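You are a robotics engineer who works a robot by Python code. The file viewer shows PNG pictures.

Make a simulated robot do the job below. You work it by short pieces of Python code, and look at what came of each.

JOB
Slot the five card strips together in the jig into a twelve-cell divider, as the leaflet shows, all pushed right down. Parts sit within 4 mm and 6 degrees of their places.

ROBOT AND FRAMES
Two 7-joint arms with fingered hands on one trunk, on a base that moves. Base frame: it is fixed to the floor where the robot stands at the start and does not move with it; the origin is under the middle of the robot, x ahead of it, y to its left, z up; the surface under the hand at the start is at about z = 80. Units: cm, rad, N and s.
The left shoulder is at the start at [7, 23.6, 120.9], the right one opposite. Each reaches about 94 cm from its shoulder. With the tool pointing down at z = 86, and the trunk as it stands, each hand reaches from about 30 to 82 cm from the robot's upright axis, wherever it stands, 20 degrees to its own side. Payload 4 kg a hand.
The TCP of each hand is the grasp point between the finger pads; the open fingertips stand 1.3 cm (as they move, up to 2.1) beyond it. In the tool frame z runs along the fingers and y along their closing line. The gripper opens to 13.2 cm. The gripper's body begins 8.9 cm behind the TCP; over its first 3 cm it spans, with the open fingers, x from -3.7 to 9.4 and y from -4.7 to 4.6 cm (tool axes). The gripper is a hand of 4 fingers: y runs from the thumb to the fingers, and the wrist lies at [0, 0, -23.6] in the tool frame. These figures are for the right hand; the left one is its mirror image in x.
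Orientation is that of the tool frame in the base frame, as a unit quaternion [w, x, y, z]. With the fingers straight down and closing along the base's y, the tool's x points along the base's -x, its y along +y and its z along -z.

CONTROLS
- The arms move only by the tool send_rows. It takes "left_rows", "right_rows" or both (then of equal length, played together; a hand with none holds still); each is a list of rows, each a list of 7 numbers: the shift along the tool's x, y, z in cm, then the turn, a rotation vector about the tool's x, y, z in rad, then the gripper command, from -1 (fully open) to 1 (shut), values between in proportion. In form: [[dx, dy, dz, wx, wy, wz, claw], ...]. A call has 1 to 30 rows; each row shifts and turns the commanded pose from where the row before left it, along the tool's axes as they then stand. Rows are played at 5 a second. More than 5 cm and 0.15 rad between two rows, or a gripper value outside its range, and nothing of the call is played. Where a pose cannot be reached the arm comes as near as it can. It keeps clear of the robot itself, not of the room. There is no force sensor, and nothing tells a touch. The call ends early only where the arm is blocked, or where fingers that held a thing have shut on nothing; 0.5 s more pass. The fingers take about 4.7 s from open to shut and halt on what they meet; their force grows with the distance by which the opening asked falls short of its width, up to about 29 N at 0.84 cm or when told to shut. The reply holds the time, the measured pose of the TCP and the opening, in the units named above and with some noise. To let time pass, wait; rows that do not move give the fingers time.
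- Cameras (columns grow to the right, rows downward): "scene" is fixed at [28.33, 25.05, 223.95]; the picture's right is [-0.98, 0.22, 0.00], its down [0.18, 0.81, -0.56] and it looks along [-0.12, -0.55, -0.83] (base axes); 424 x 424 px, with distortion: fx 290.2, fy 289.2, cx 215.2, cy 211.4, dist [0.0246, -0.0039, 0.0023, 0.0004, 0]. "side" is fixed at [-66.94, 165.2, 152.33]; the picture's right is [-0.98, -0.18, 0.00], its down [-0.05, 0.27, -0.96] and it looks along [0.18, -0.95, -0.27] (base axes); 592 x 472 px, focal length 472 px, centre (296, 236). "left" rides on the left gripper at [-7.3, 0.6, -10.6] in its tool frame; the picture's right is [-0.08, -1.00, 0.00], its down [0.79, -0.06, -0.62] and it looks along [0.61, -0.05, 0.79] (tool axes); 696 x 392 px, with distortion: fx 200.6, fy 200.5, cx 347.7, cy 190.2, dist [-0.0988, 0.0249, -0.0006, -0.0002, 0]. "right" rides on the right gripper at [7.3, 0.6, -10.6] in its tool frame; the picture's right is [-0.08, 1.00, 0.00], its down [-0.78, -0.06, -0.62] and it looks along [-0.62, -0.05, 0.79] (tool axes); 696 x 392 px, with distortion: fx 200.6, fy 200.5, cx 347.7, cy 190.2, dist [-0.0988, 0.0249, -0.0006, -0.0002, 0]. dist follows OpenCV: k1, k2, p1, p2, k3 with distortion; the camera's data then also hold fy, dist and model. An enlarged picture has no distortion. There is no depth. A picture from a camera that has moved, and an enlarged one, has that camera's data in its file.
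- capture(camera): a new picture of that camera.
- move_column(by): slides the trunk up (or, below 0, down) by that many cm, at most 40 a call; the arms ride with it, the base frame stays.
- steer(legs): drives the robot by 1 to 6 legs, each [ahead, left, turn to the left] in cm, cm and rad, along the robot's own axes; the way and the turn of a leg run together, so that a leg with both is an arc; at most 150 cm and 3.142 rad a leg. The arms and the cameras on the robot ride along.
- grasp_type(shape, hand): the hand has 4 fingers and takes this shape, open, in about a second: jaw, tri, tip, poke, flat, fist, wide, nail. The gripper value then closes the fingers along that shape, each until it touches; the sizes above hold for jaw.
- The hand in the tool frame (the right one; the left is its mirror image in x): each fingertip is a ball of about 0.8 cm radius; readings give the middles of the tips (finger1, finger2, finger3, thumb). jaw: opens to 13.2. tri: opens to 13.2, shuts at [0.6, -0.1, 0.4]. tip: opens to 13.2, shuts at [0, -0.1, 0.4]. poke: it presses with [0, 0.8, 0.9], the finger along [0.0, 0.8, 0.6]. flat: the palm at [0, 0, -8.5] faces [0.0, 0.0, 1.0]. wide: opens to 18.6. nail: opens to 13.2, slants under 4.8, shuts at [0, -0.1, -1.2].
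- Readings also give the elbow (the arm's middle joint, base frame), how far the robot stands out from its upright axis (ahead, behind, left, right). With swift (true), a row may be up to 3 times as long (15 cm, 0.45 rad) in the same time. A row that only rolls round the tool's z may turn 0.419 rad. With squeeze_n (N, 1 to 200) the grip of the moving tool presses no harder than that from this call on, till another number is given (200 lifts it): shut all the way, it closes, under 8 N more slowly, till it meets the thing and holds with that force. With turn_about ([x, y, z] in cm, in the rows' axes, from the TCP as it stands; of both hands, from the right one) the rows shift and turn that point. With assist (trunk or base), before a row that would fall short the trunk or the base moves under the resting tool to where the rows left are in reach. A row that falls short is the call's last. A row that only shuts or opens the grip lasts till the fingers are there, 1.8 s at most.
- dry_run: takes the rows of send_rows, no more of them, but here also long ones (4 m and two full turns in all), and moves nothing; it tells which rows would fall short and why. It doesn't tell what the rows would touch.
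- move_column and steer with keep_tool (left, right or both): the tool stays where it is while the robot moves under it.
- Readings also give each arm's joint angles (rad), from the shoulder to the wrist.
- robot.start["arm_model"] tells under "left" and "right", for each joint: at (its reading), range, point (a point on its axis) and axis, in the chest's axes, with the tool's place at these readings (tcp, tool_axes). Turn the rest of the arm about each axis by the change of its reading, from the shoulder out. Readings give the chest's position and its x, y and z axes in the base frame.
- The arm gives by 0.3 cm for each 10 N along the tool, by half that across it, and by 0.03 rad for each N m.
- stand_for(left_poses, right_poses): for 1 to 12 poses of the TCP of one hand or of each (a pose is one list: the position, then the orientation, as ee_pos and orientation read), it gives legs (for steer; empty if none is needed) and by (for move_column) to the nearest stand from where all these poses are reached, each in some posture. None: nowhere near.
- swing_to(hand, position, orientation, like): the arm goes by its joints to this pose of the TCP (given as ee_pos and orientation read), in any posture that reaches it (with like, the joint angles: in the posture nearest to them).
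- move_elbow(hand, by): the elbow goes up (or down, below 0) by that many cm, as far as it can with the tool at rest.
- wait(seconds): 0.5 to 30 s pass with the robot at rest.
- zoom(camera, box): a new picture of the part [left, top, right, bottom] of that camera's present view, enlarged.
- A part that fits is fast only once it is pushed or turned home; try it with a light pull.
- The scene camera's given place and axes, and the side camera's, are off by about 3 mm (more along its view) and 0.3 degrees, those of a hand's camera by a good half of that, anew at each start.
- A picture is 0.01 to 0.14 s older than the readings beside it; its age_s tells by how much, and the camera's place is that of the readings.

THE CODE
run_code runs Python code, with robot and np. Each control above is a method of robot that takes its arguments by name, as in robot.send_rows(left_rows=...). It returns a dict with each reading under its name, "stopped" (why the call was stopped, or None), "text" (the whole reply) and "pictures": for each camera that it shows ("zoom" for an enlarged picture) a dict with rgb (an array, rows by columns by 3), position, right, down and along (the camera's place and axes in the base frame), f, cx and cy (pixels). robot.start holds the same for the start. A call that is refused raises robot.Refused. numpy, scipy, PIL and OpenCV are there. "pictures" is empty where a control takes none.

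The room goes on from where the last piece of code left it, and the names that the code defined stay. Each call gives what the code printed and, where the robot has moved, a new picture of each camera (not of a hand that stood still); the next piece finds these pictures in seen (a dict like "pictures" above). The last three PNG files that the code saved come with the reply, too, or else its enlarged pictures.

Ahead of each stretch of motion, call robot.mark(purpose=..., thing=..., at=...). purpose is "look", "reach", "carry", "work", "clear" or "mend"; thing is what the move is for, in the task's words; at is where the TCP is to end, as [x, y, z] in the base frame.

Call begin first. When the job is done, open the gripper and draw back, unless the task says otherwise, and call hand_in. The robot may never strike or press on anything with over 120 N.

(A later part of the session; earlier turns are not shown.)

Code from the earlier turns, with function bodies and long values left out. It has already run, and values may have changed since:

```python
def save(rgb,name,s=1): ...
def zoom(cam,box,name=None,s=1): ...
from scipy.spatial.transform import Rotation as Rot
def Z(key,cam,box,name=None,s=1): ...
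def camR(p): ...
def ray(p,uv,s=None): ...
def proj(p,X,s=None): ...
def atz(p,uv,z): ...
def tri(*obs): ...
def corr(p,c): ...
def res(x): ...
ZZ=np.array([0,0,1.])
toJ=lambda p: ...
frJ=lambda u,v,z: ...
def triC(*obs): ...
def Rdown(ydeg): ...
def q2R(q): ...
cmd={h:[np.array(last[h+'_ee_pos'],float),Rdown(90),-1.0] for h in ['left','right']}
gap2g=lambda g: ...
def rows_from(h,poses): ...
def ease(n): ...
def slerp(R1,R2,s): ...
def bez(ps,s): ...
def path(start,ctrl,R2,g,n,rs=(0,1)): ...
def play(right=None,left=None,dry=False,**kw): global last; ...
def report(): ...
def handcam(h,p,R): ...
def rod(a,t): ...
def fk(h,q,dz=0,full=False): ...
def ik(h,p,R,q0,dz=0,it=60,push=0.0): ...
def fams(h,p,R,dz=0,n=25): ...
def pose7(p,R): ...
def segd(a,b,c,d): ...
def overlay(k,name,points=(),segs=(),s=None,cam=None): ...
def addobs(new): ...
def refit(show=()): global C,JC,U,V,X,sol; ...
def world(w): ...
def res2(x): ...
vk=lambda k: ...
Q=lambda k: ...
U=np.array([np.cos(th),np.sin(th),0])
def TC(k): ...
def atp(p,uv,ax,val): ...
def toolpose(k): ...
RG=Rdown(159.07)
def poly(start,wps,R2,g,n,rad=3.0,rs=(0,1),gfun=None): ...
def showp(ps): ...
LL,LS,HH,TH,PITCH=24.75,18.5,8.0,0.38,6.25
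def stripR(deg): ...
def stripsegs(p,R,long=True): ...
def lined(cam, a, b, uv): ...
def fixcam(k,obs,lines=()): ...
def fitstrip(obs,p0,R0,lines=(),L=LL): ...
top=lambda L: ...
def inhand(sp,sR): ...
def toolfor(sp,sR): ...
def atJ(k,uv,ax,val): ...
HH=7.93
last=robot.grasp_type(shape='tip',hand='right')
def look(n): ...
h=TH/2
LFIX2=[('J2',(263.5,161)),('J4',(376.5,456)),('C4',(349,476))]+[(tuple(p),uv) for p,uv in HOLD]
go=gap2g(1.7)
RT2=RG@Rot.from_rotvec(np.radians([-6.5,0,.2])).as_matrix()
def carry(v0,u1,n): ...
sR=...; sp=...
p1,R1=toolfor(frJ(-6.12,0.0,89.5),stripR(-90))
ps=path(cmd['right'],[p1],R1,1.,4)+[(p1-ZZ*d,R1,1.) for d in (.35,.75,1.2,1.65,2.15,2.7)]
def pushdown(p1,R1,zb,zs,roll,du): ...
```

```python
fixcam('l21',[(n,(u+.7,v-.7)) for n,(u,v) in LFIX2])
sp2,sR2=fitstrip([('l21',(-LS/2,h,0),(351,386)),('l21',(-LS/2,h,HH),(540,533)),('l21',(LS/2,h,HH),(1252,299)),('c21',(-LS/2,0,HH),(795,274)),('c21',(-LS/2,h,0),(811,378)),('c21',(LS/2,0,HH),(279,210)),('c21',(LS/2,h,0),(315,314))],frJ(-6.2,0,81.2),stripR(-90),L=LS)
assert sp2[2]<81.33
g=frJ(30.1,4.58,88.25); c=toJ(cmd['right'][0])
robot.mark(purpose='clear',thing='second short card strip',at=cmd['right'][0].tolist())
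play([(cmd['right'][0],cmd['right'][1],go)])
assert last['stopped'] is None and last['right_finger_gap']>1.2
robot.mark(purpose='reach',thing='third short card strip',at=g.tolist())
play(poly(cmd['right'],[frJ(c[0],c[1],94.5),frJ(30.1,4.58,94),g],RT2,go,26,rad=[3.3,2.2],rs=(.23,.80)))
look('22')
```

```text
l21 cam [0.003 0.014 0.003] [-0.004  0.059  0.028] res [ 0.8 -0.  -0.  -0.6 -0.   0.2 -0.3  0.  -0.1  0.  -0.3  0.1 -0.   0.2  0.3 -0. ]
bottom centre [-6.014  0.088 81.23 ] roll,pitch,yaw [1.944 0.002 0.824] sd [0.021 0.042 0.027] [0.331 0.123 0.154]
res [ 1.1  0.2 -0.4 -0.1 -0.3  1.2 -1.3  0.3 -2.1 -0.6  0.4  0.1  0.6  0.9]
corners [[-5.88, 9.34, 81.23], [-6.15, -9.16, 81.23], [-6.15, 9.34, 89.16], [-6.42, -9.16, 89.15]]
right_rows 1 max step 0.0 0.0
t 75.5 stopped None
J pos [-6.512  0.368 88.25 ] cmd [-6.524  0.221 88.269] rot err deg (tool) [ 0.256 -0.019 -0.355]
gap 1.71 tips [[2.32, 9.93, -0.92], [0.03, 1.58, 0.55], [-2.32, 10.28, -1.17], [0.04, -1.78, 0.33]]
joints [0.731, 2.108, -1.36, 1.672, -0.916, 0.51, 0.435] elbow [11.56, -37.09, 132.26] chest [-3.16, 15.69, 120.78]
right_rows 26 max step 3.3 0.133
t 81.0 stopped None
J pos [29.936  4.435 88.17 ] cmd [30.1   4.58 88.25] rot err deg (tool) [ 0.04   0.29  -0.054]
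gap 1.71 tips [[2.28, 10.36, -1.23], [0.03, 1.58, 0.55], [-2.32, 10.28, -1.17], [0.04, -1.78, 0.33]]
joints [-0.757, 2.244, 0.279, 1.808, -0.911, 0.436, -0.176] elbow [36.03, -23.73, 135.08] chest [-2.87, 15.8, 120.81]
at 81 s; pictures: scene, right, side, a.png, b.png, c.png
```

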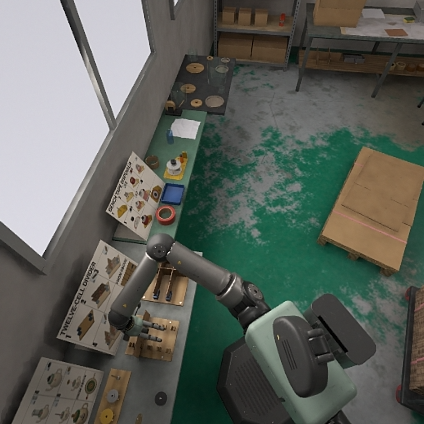

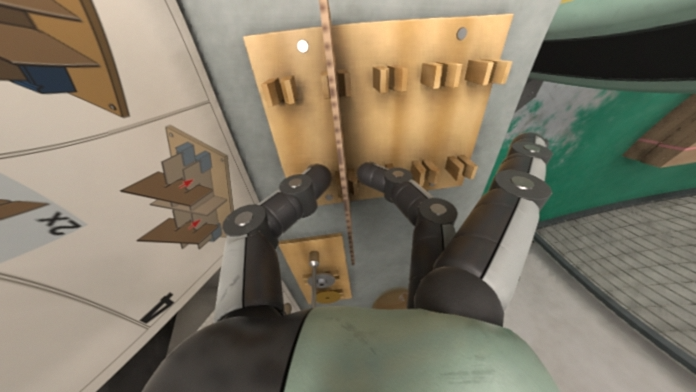

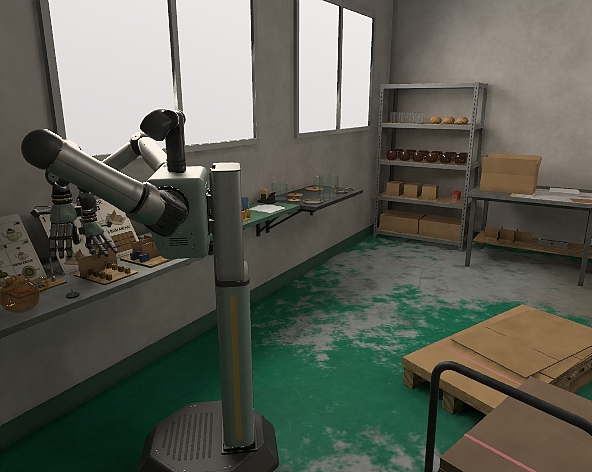

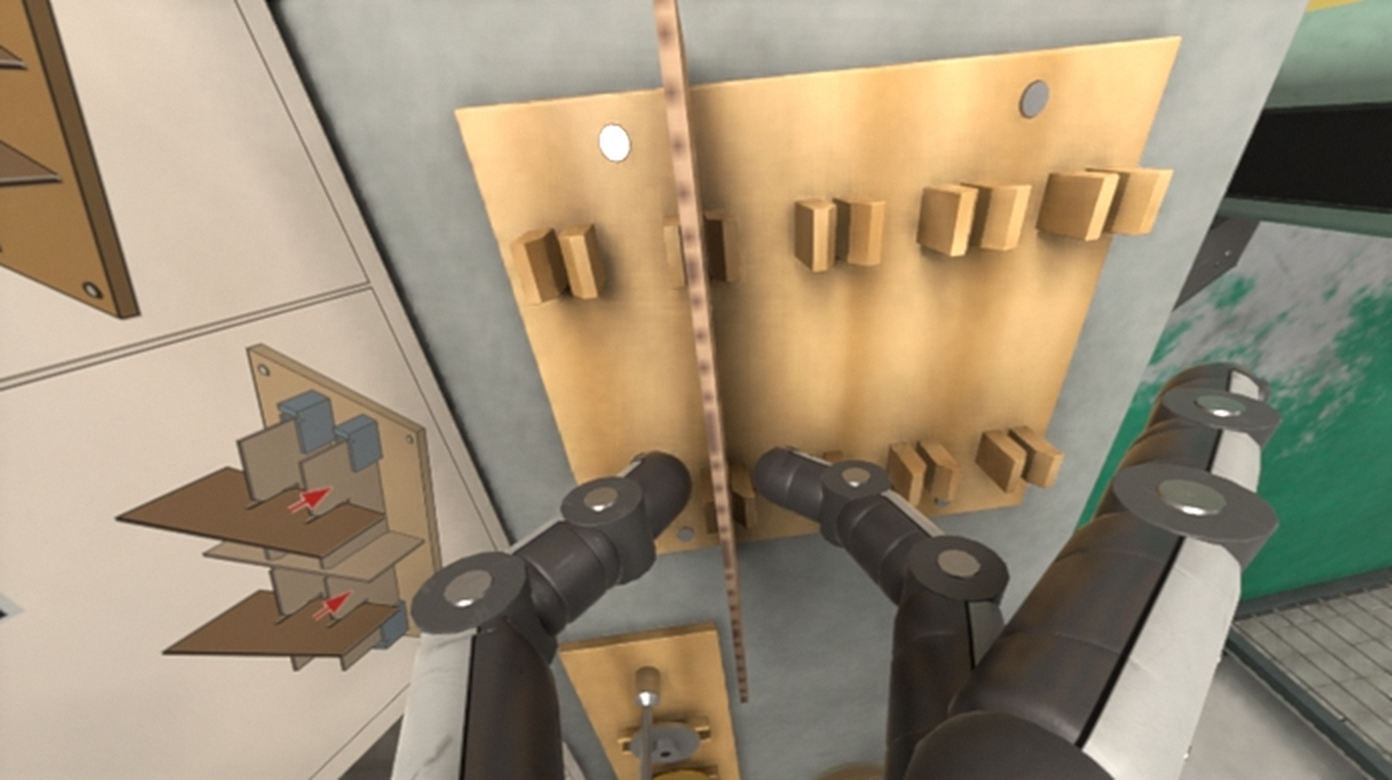

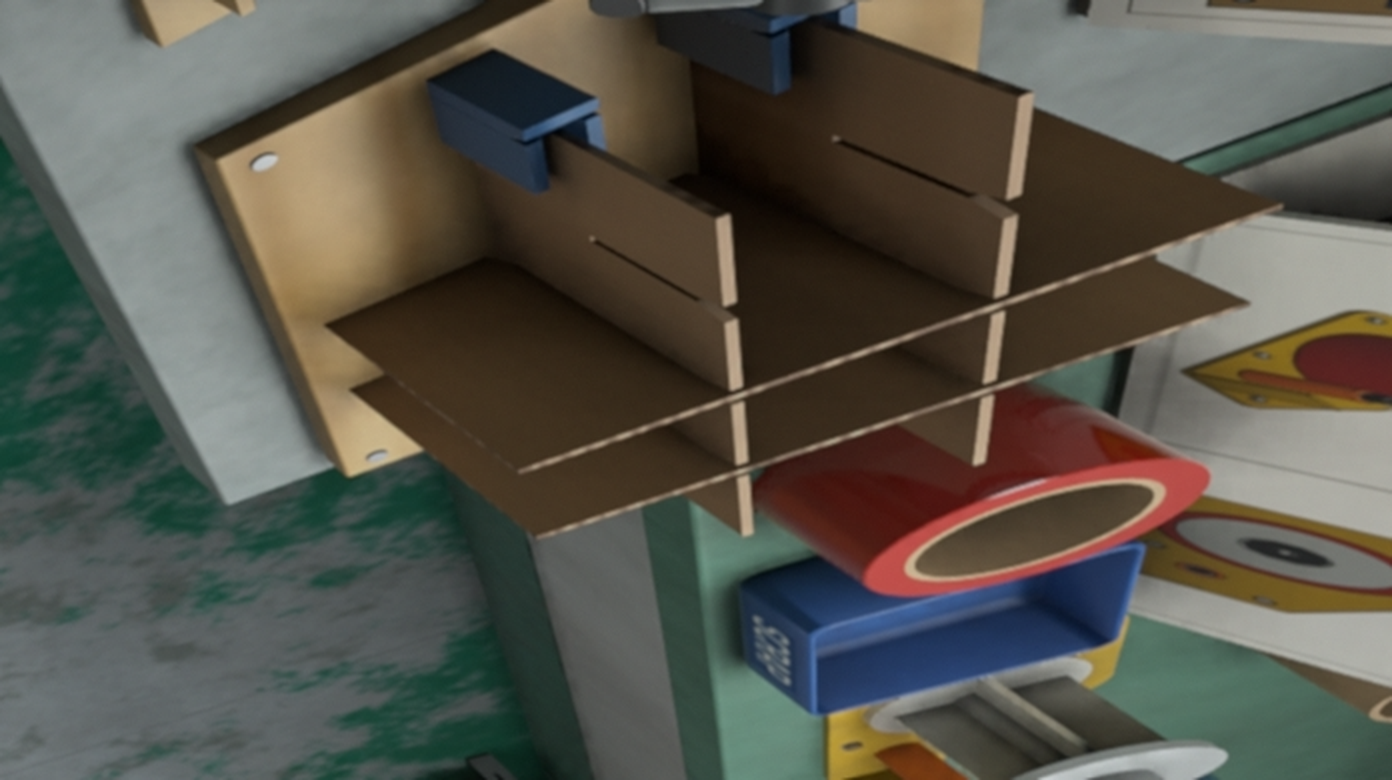

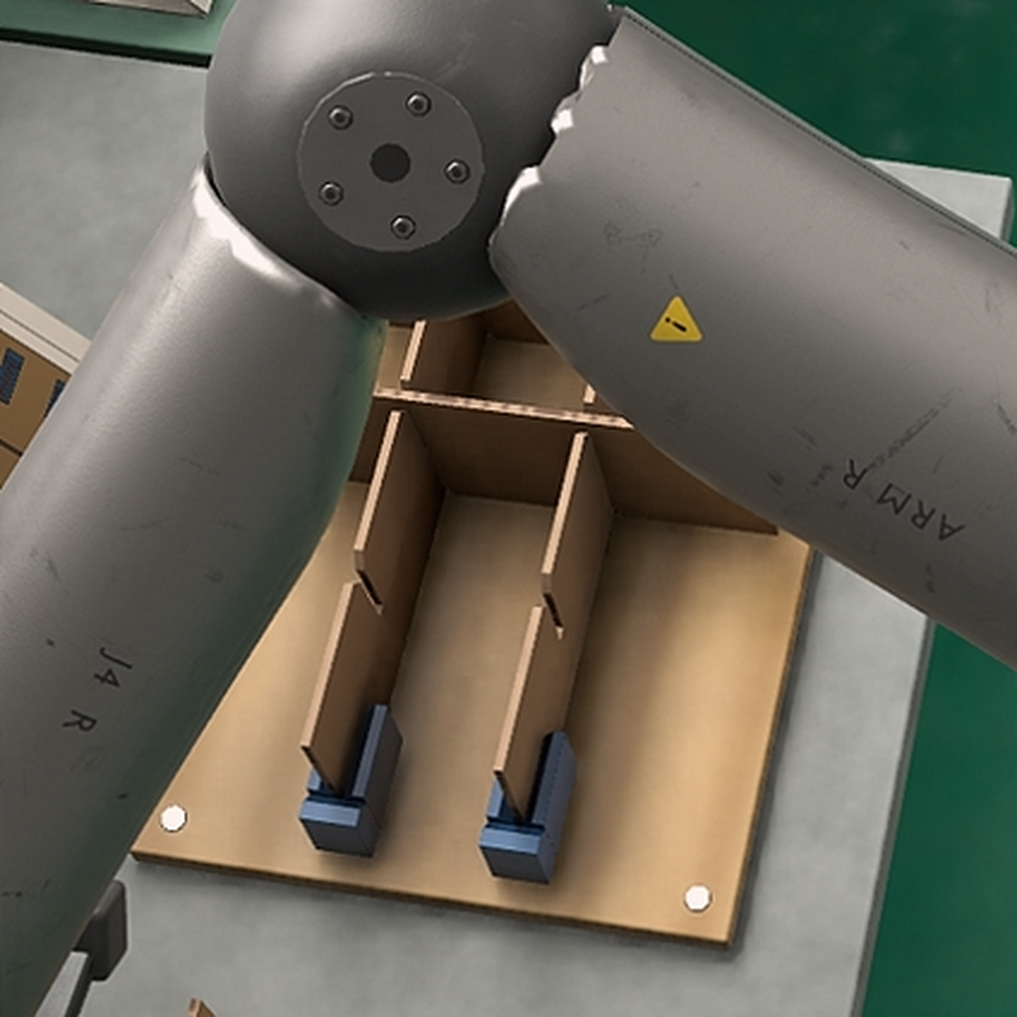

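```python
RS3=rod(ZZ,np.radians(-90))@RG@Rot.from_rotvec(np.radians([-6.2,0.4,.4])).as_matrix()
play([(cmd['right'][0],RT2,1.0)])
assert last['stopped'] is None
robot.mark(purpose='carry',thing='third short card strip',at=frJ(6.1,0.1,88.4).tolist())
ps=poly(cmd['right'],[frJ(30.1,4.58,100),frJ(6.1,0.12,100),frJ(6.1,0.12,97.8)],RS3,1.0,24,rad=[4,2],rs=(.28,.96))
play(ps); look('23')
```

```text
right_rows 1 max step 0.0 0.0
t 82.3 stopped None
J pos [29.946  4.431 88.19 ] cmd [30.1   4.58 88.25] rot err deg (tool) [ 0.04   0.29  -0.054]
gap 0.03 tips [[2.3, 9.88, -0.9], [0.07, 0.8, 0.54], [-2.3, 10.01, -1.01], [-0.02, -0.75, 0.28]]
joints [-0.757, 2.244, 0.279, 1.808, -0.911, 0.436, -0.176] elbow [36.03, -23.73, 135.08] chest [-2.88, 15.8, 120.81]
right_rows 24 max step 2.99 0.12
t 87.6 stopped None
J pos [ 6.247  0.073 97.65 ] cmd [ 6.1   0.12 97.8 ] rot err deg (tool) [ 0.101  0.051 -0.44 ]
gap 0.09 tips [[2.34, 8.58, -0.1], [-0.02, 0.79, 0.4], [-2.29, 7.85, 0.37], [-0.02, -0.75, 0.28]]
joints [0.592, 2.182, -0.86, 1.998, -1.122, 0.461, 0.806] elbow [12.15, -34.96, 136.86] chest [-3.17, 15.78, 120.75]
at 88 s; pictures: scene, right, side, a.png, b.png, c.png
```

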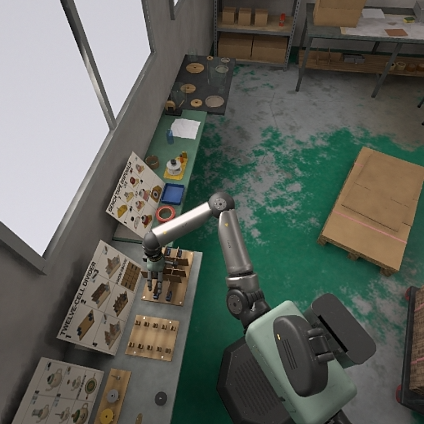

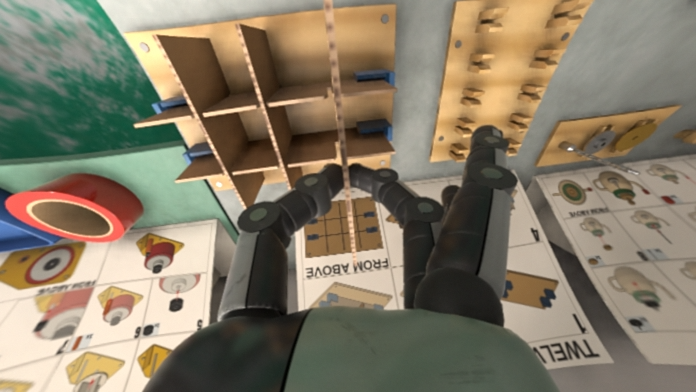

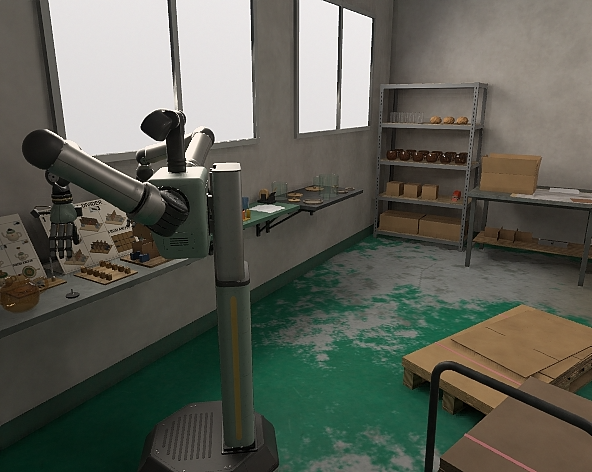

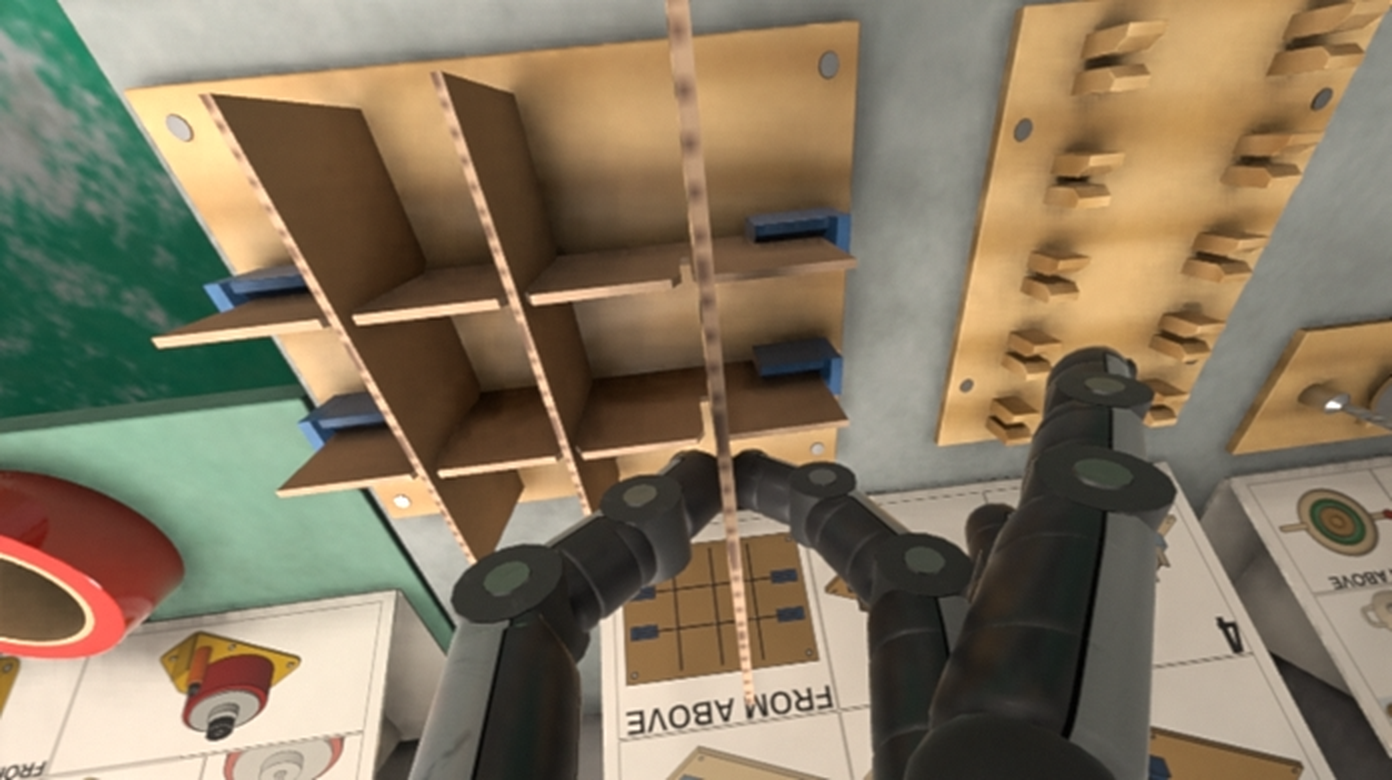

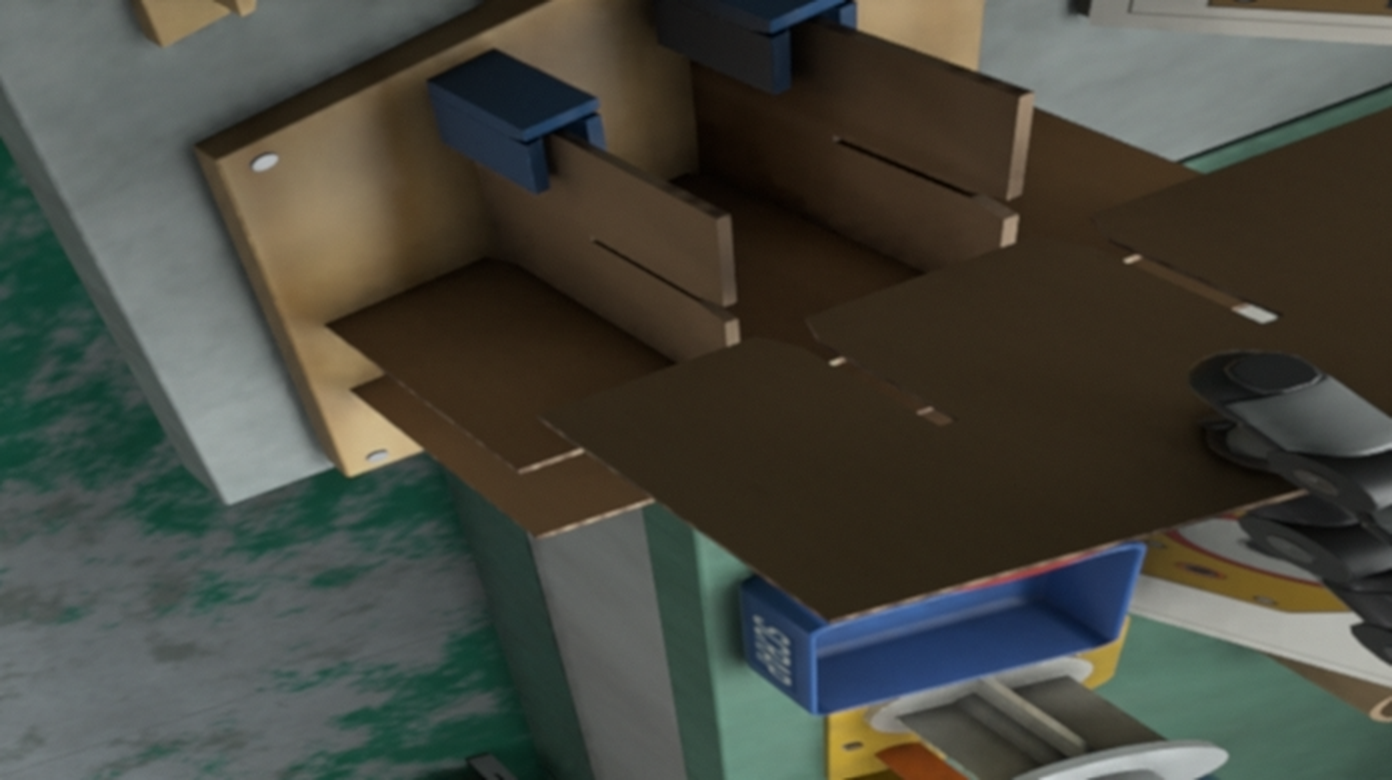

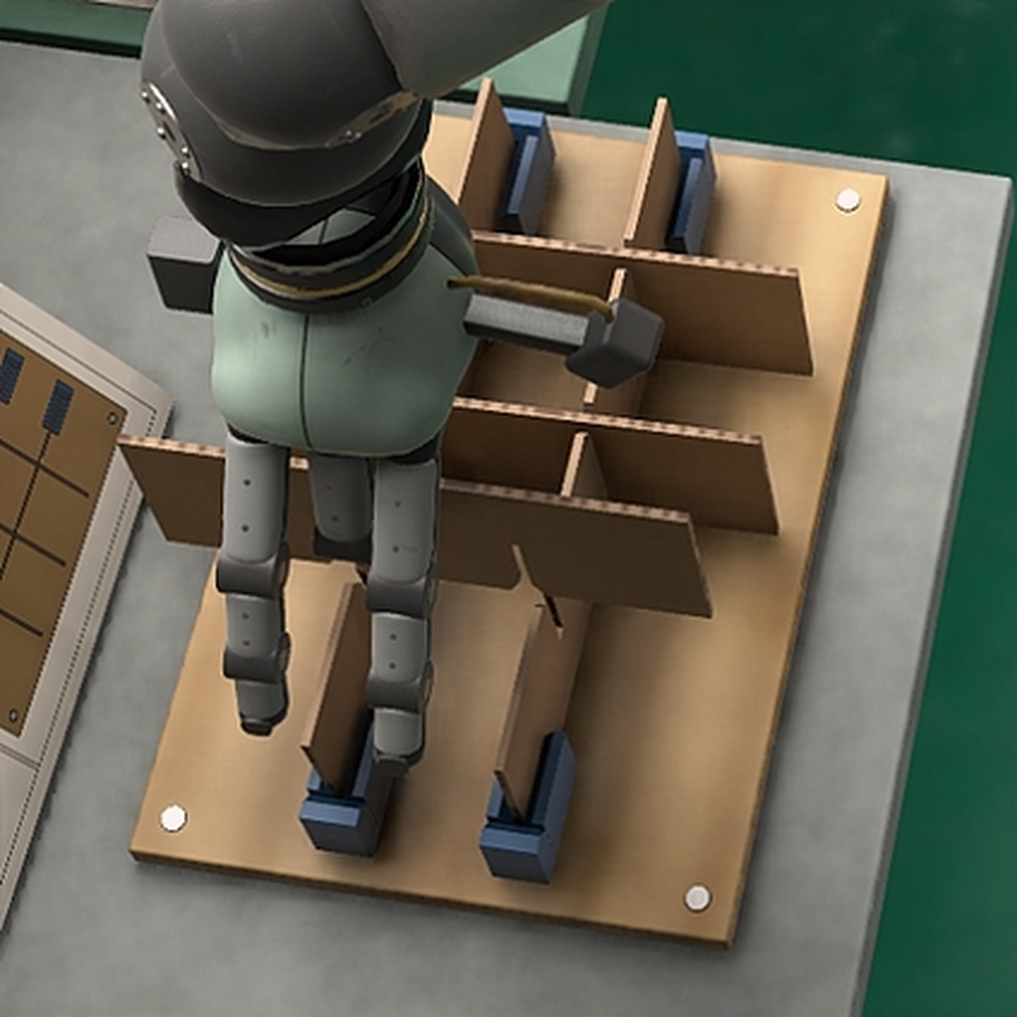

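```python
fixcam('l23',[(n,(u+.3,v+.3)) for n,(u,v) in LFIX2]); fixcam('l22',[(n,(u,v+.3)) for n,(u,v) in LFIX2])
fixcam('r23',[('J4',(179.5,127.5)),('J2',(828.5,64.5)),('J3',(402,501.5)),('J1',(817.5,449)),('R1',(1022.5,129.5)),('R2',(1321.5,98.5))])
print('L1',triC(('r23',(154,344)),('c23',(663,98)),('l22',(747,535))),triC(('r23',(855,263)),('c23',(499,771)),('l23',(724,216))))
print('L2',triC(('r23',(278,495)),('c23',(486,80)),('l22',(979,464))),triC(('r23',(847,423)),('c23',(305,747)),('l23',(1025,93))))
sp,sR=fitstrip([('l23',(-LS/2,h,0),(539,417)),('l23',(-LS/2,h,HH),(829,620)),('c23',(-LS/2,0,HH),(689,516)),('c23',(-LS/2,h,0),(711,617)),('c23',(LS/2,0,HH),(119,438)),('c23',(LS/2,h,0),(166,541))],frJ(6.2,0,90.5),stripR(-90),[('r23',*top(LS),(678,0)),('r23',*top(LS),(726,480)),('r23',*top(LS),(750,702))],L=LS)
hp,hR=inhand(sp,sR)
overlay('l23','a.png',[],stripsegs(sp,sR,False))
```

```text
l23 cam [ 0.015 -0.049 -0.008] [ 0.042  0.09  -0.045] res [ 0.8 -0.3  0.  -0.5  0.   0.3 -0.2 -0.1 -0.1 -0.  -0.3 -0.1  0.   0.4  0.1  0.2]
l22 cam [ 0.021 -0.047 -0.007] [ 0.035  0.085 -0.042] res [ 0.9 -0.3  0.  -0.5  0.1  0.2 -0.2 -0.1 -0.1 -0.  -0.3 -0.1  0.   0.4  0.1  0.3]
r23 cam [0.133 0.023 0.017] [ 0.023 -0.057  0.127] res [-1.   0.3  0.7  0.3  0.6 -0.8 -0.1 -1.1  1.1  0.4 -0.4  0.2]
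L1 (array([-12.493,  -3.114,  89.196]), [0.04, 0.02, 0.02]) (array([12.28 , -3.155, 89.134]), [0.03, 0.04, 0.02])
L2 (array([-12.239,   3.304,  89.267]), [0.04, 0.04, 0.04]) (array([12.415,  3.335, 89.099]), [0.06, 0.05, 0.03])
bottom centre [ 6.538  0.104 90.444] roll,pitch,yaw [ 1.329 -0.188  0.429] sd [0.027 0.028 0.044] [0.24  0.202 0.129]
res [ 1.3 -2.2  0.3 -0.1  0.5  0.4 -0.2 -0.2  1.3  0.1  1.4  0.  -1.1  0.7  0.9]
corners [[6.61, 9.35, 90.47], [6.47, -9.15, 90.41], [6.42, 9.33, 98.4], [6.28, -9.17, 98.34]]
strip in hand [-0.036 -0.359  7.36 ] [ 4.872 -0.562 -0.805]
at 88 s; pictures: a.png
```

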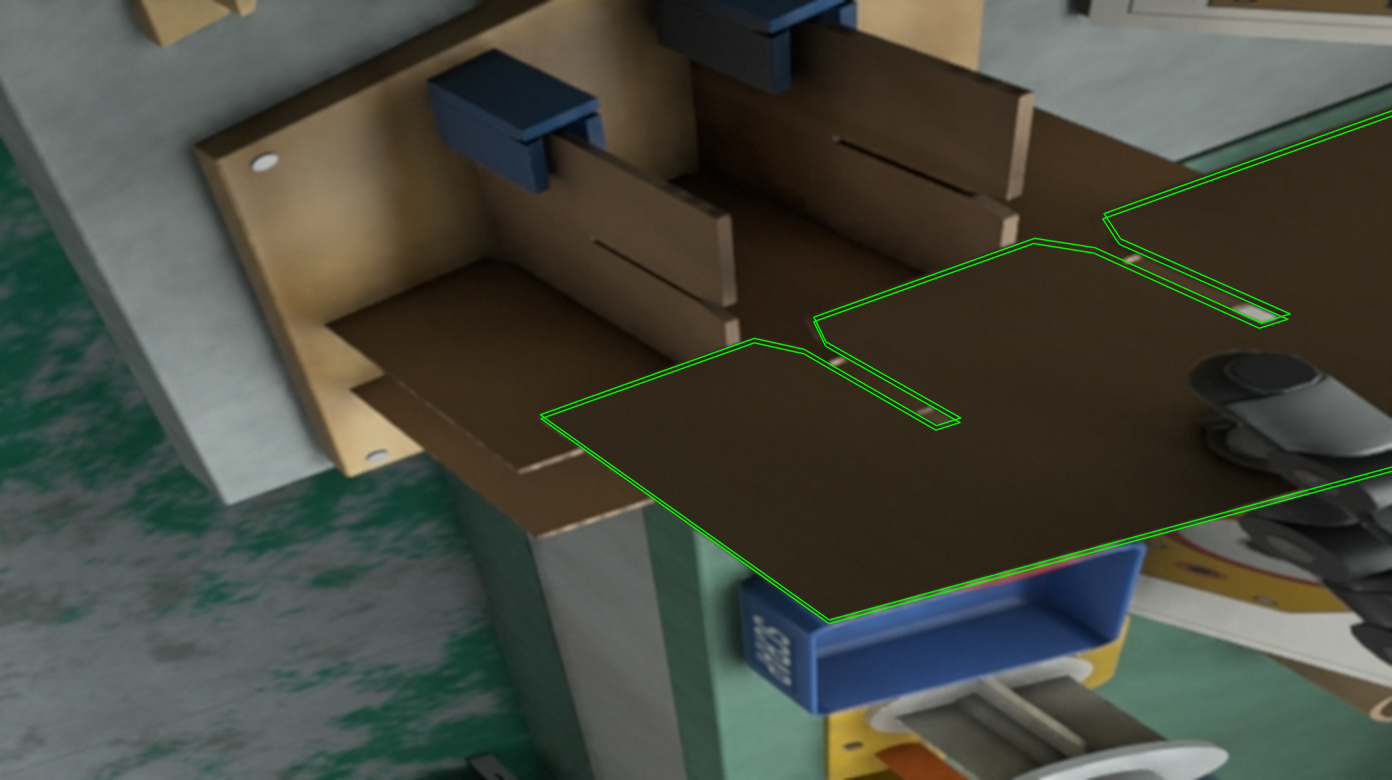

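```python
p1,R1=toolfor(frJ(6.2,0.1,89.5),stripR(-89.6))
robot.mark(purpose='work',thing='third short card strip',at=(p1-8.45*ZZ).tolist())
ps=path(cmd['right'],[p1],R1,1.,4)+[(p1-ZZ*d,R1,1.) for d in (.35,.75,1.2,1.65,2.15,2.7)]
play(ps); look('24')
```

```text
right_rows 10 max step 0.55 0.008
t 89.9 stopped None
J pos [ 5.828 -0.013 93.98 ] cmd [ 5.933  0.139 94.164] rot err deg (tool) [-0.039 -0.004 -0.374]
gap 0.09 tips [[2.34, 8.58, -0.1], [-0.02, 0.79, 0.4], [-2.29, 7.85, 0.37], [-0.02, -0.75, 0.28]]
joints [0.579, 2.135, -0.927, 2.004, -1.073, 0.377, 0.82] elbow [13.59, -35.71, 135.32] chest [-3.17, 15.77, 120.75]
at 90 s; pictures: scene, right, side, a.png, b.png, c.png
```

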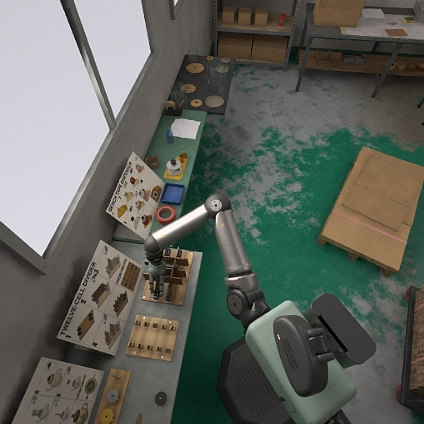

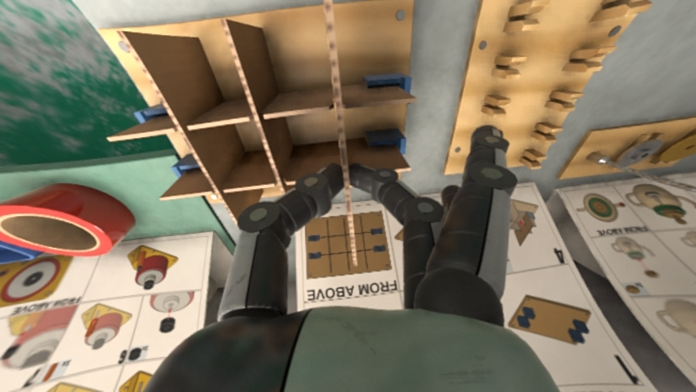

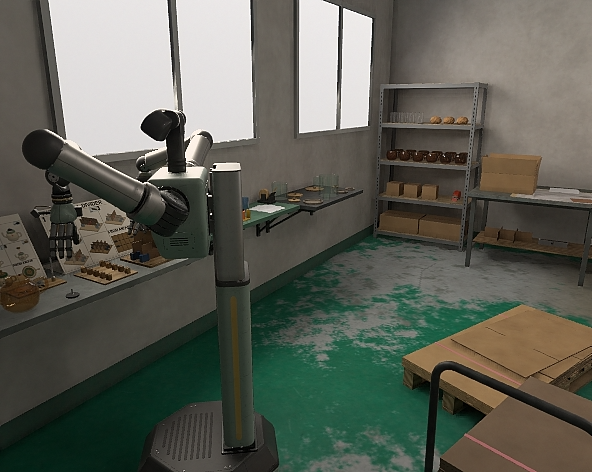

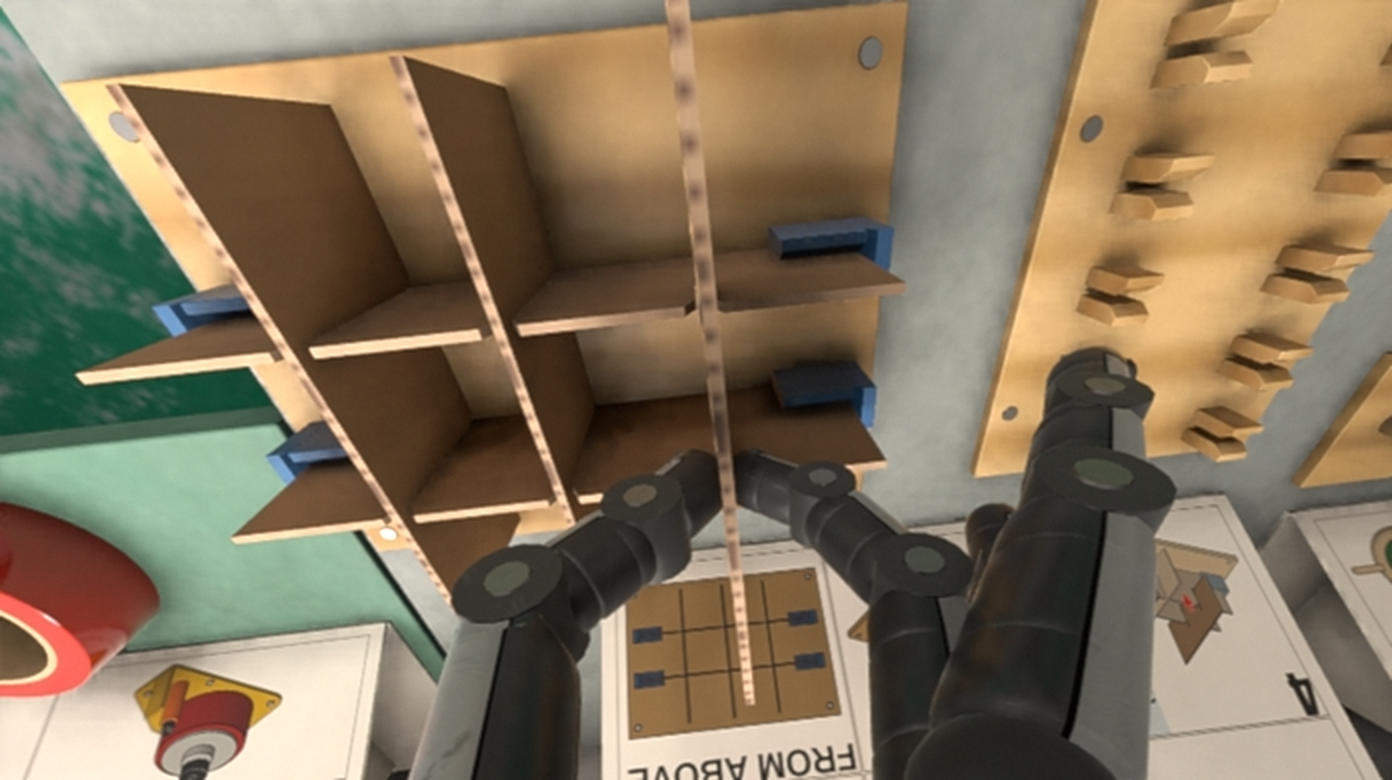

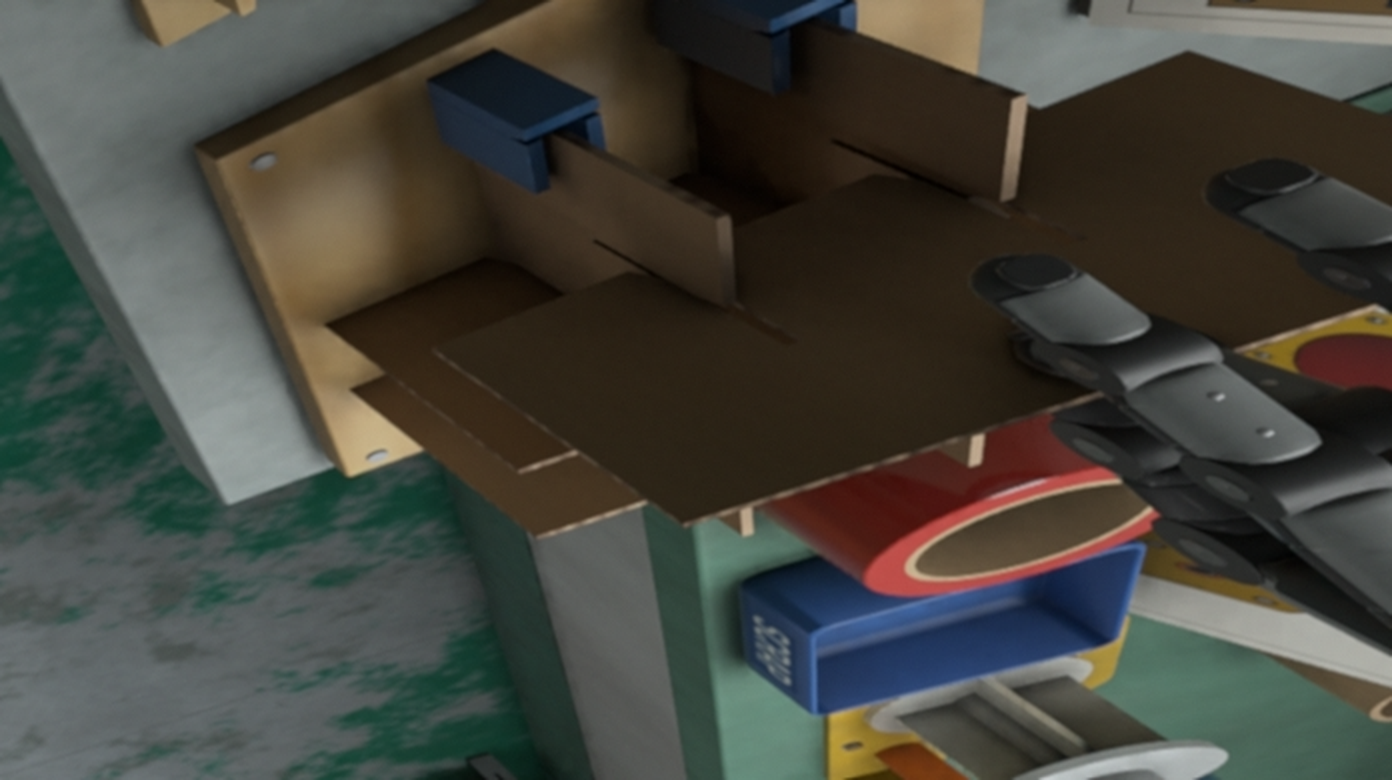

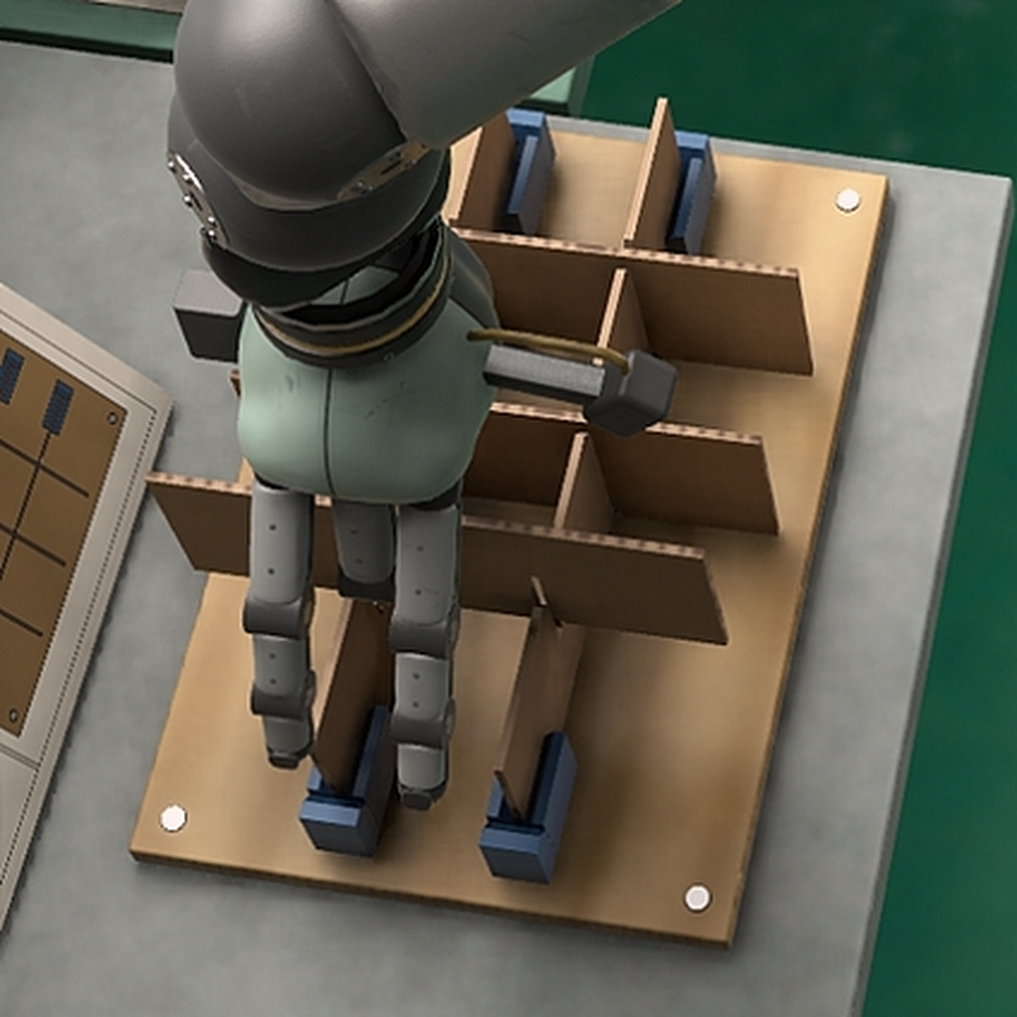

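```python
play(pushdown(p1,R1,89.5,[86.4,85.9,85.35,84.8,84.3,83.7,83.0,82.3,81.75,81.35,81.12,81.0],0,0)); look('25')
```

```text
right_rows 12 max step 0.7 0.0
t 92.5 stopped None
J pos [ 5.966  0.095 88.44 ] cmd [ 5.933  0.139 88.364] rot err deg (tool) [-0.039 -0.004 -0.374]
gap 0.07 tips [[2.34, 8.58, -0.1], [-0.02, 0.79, 0.4], [-2.29, 7.85, 0.37], [-0.02, -0.75, 0.28]]
joints [0.562, 2.049, -1.037, 1.981, -0.974, 0.274, 0.819] elbow [15.43, -36.44, 133.1] chest [-3.12, 15.87, 120.63]
at 93 s; pictures: scene, right, side, a.png, b.png, c.png
```

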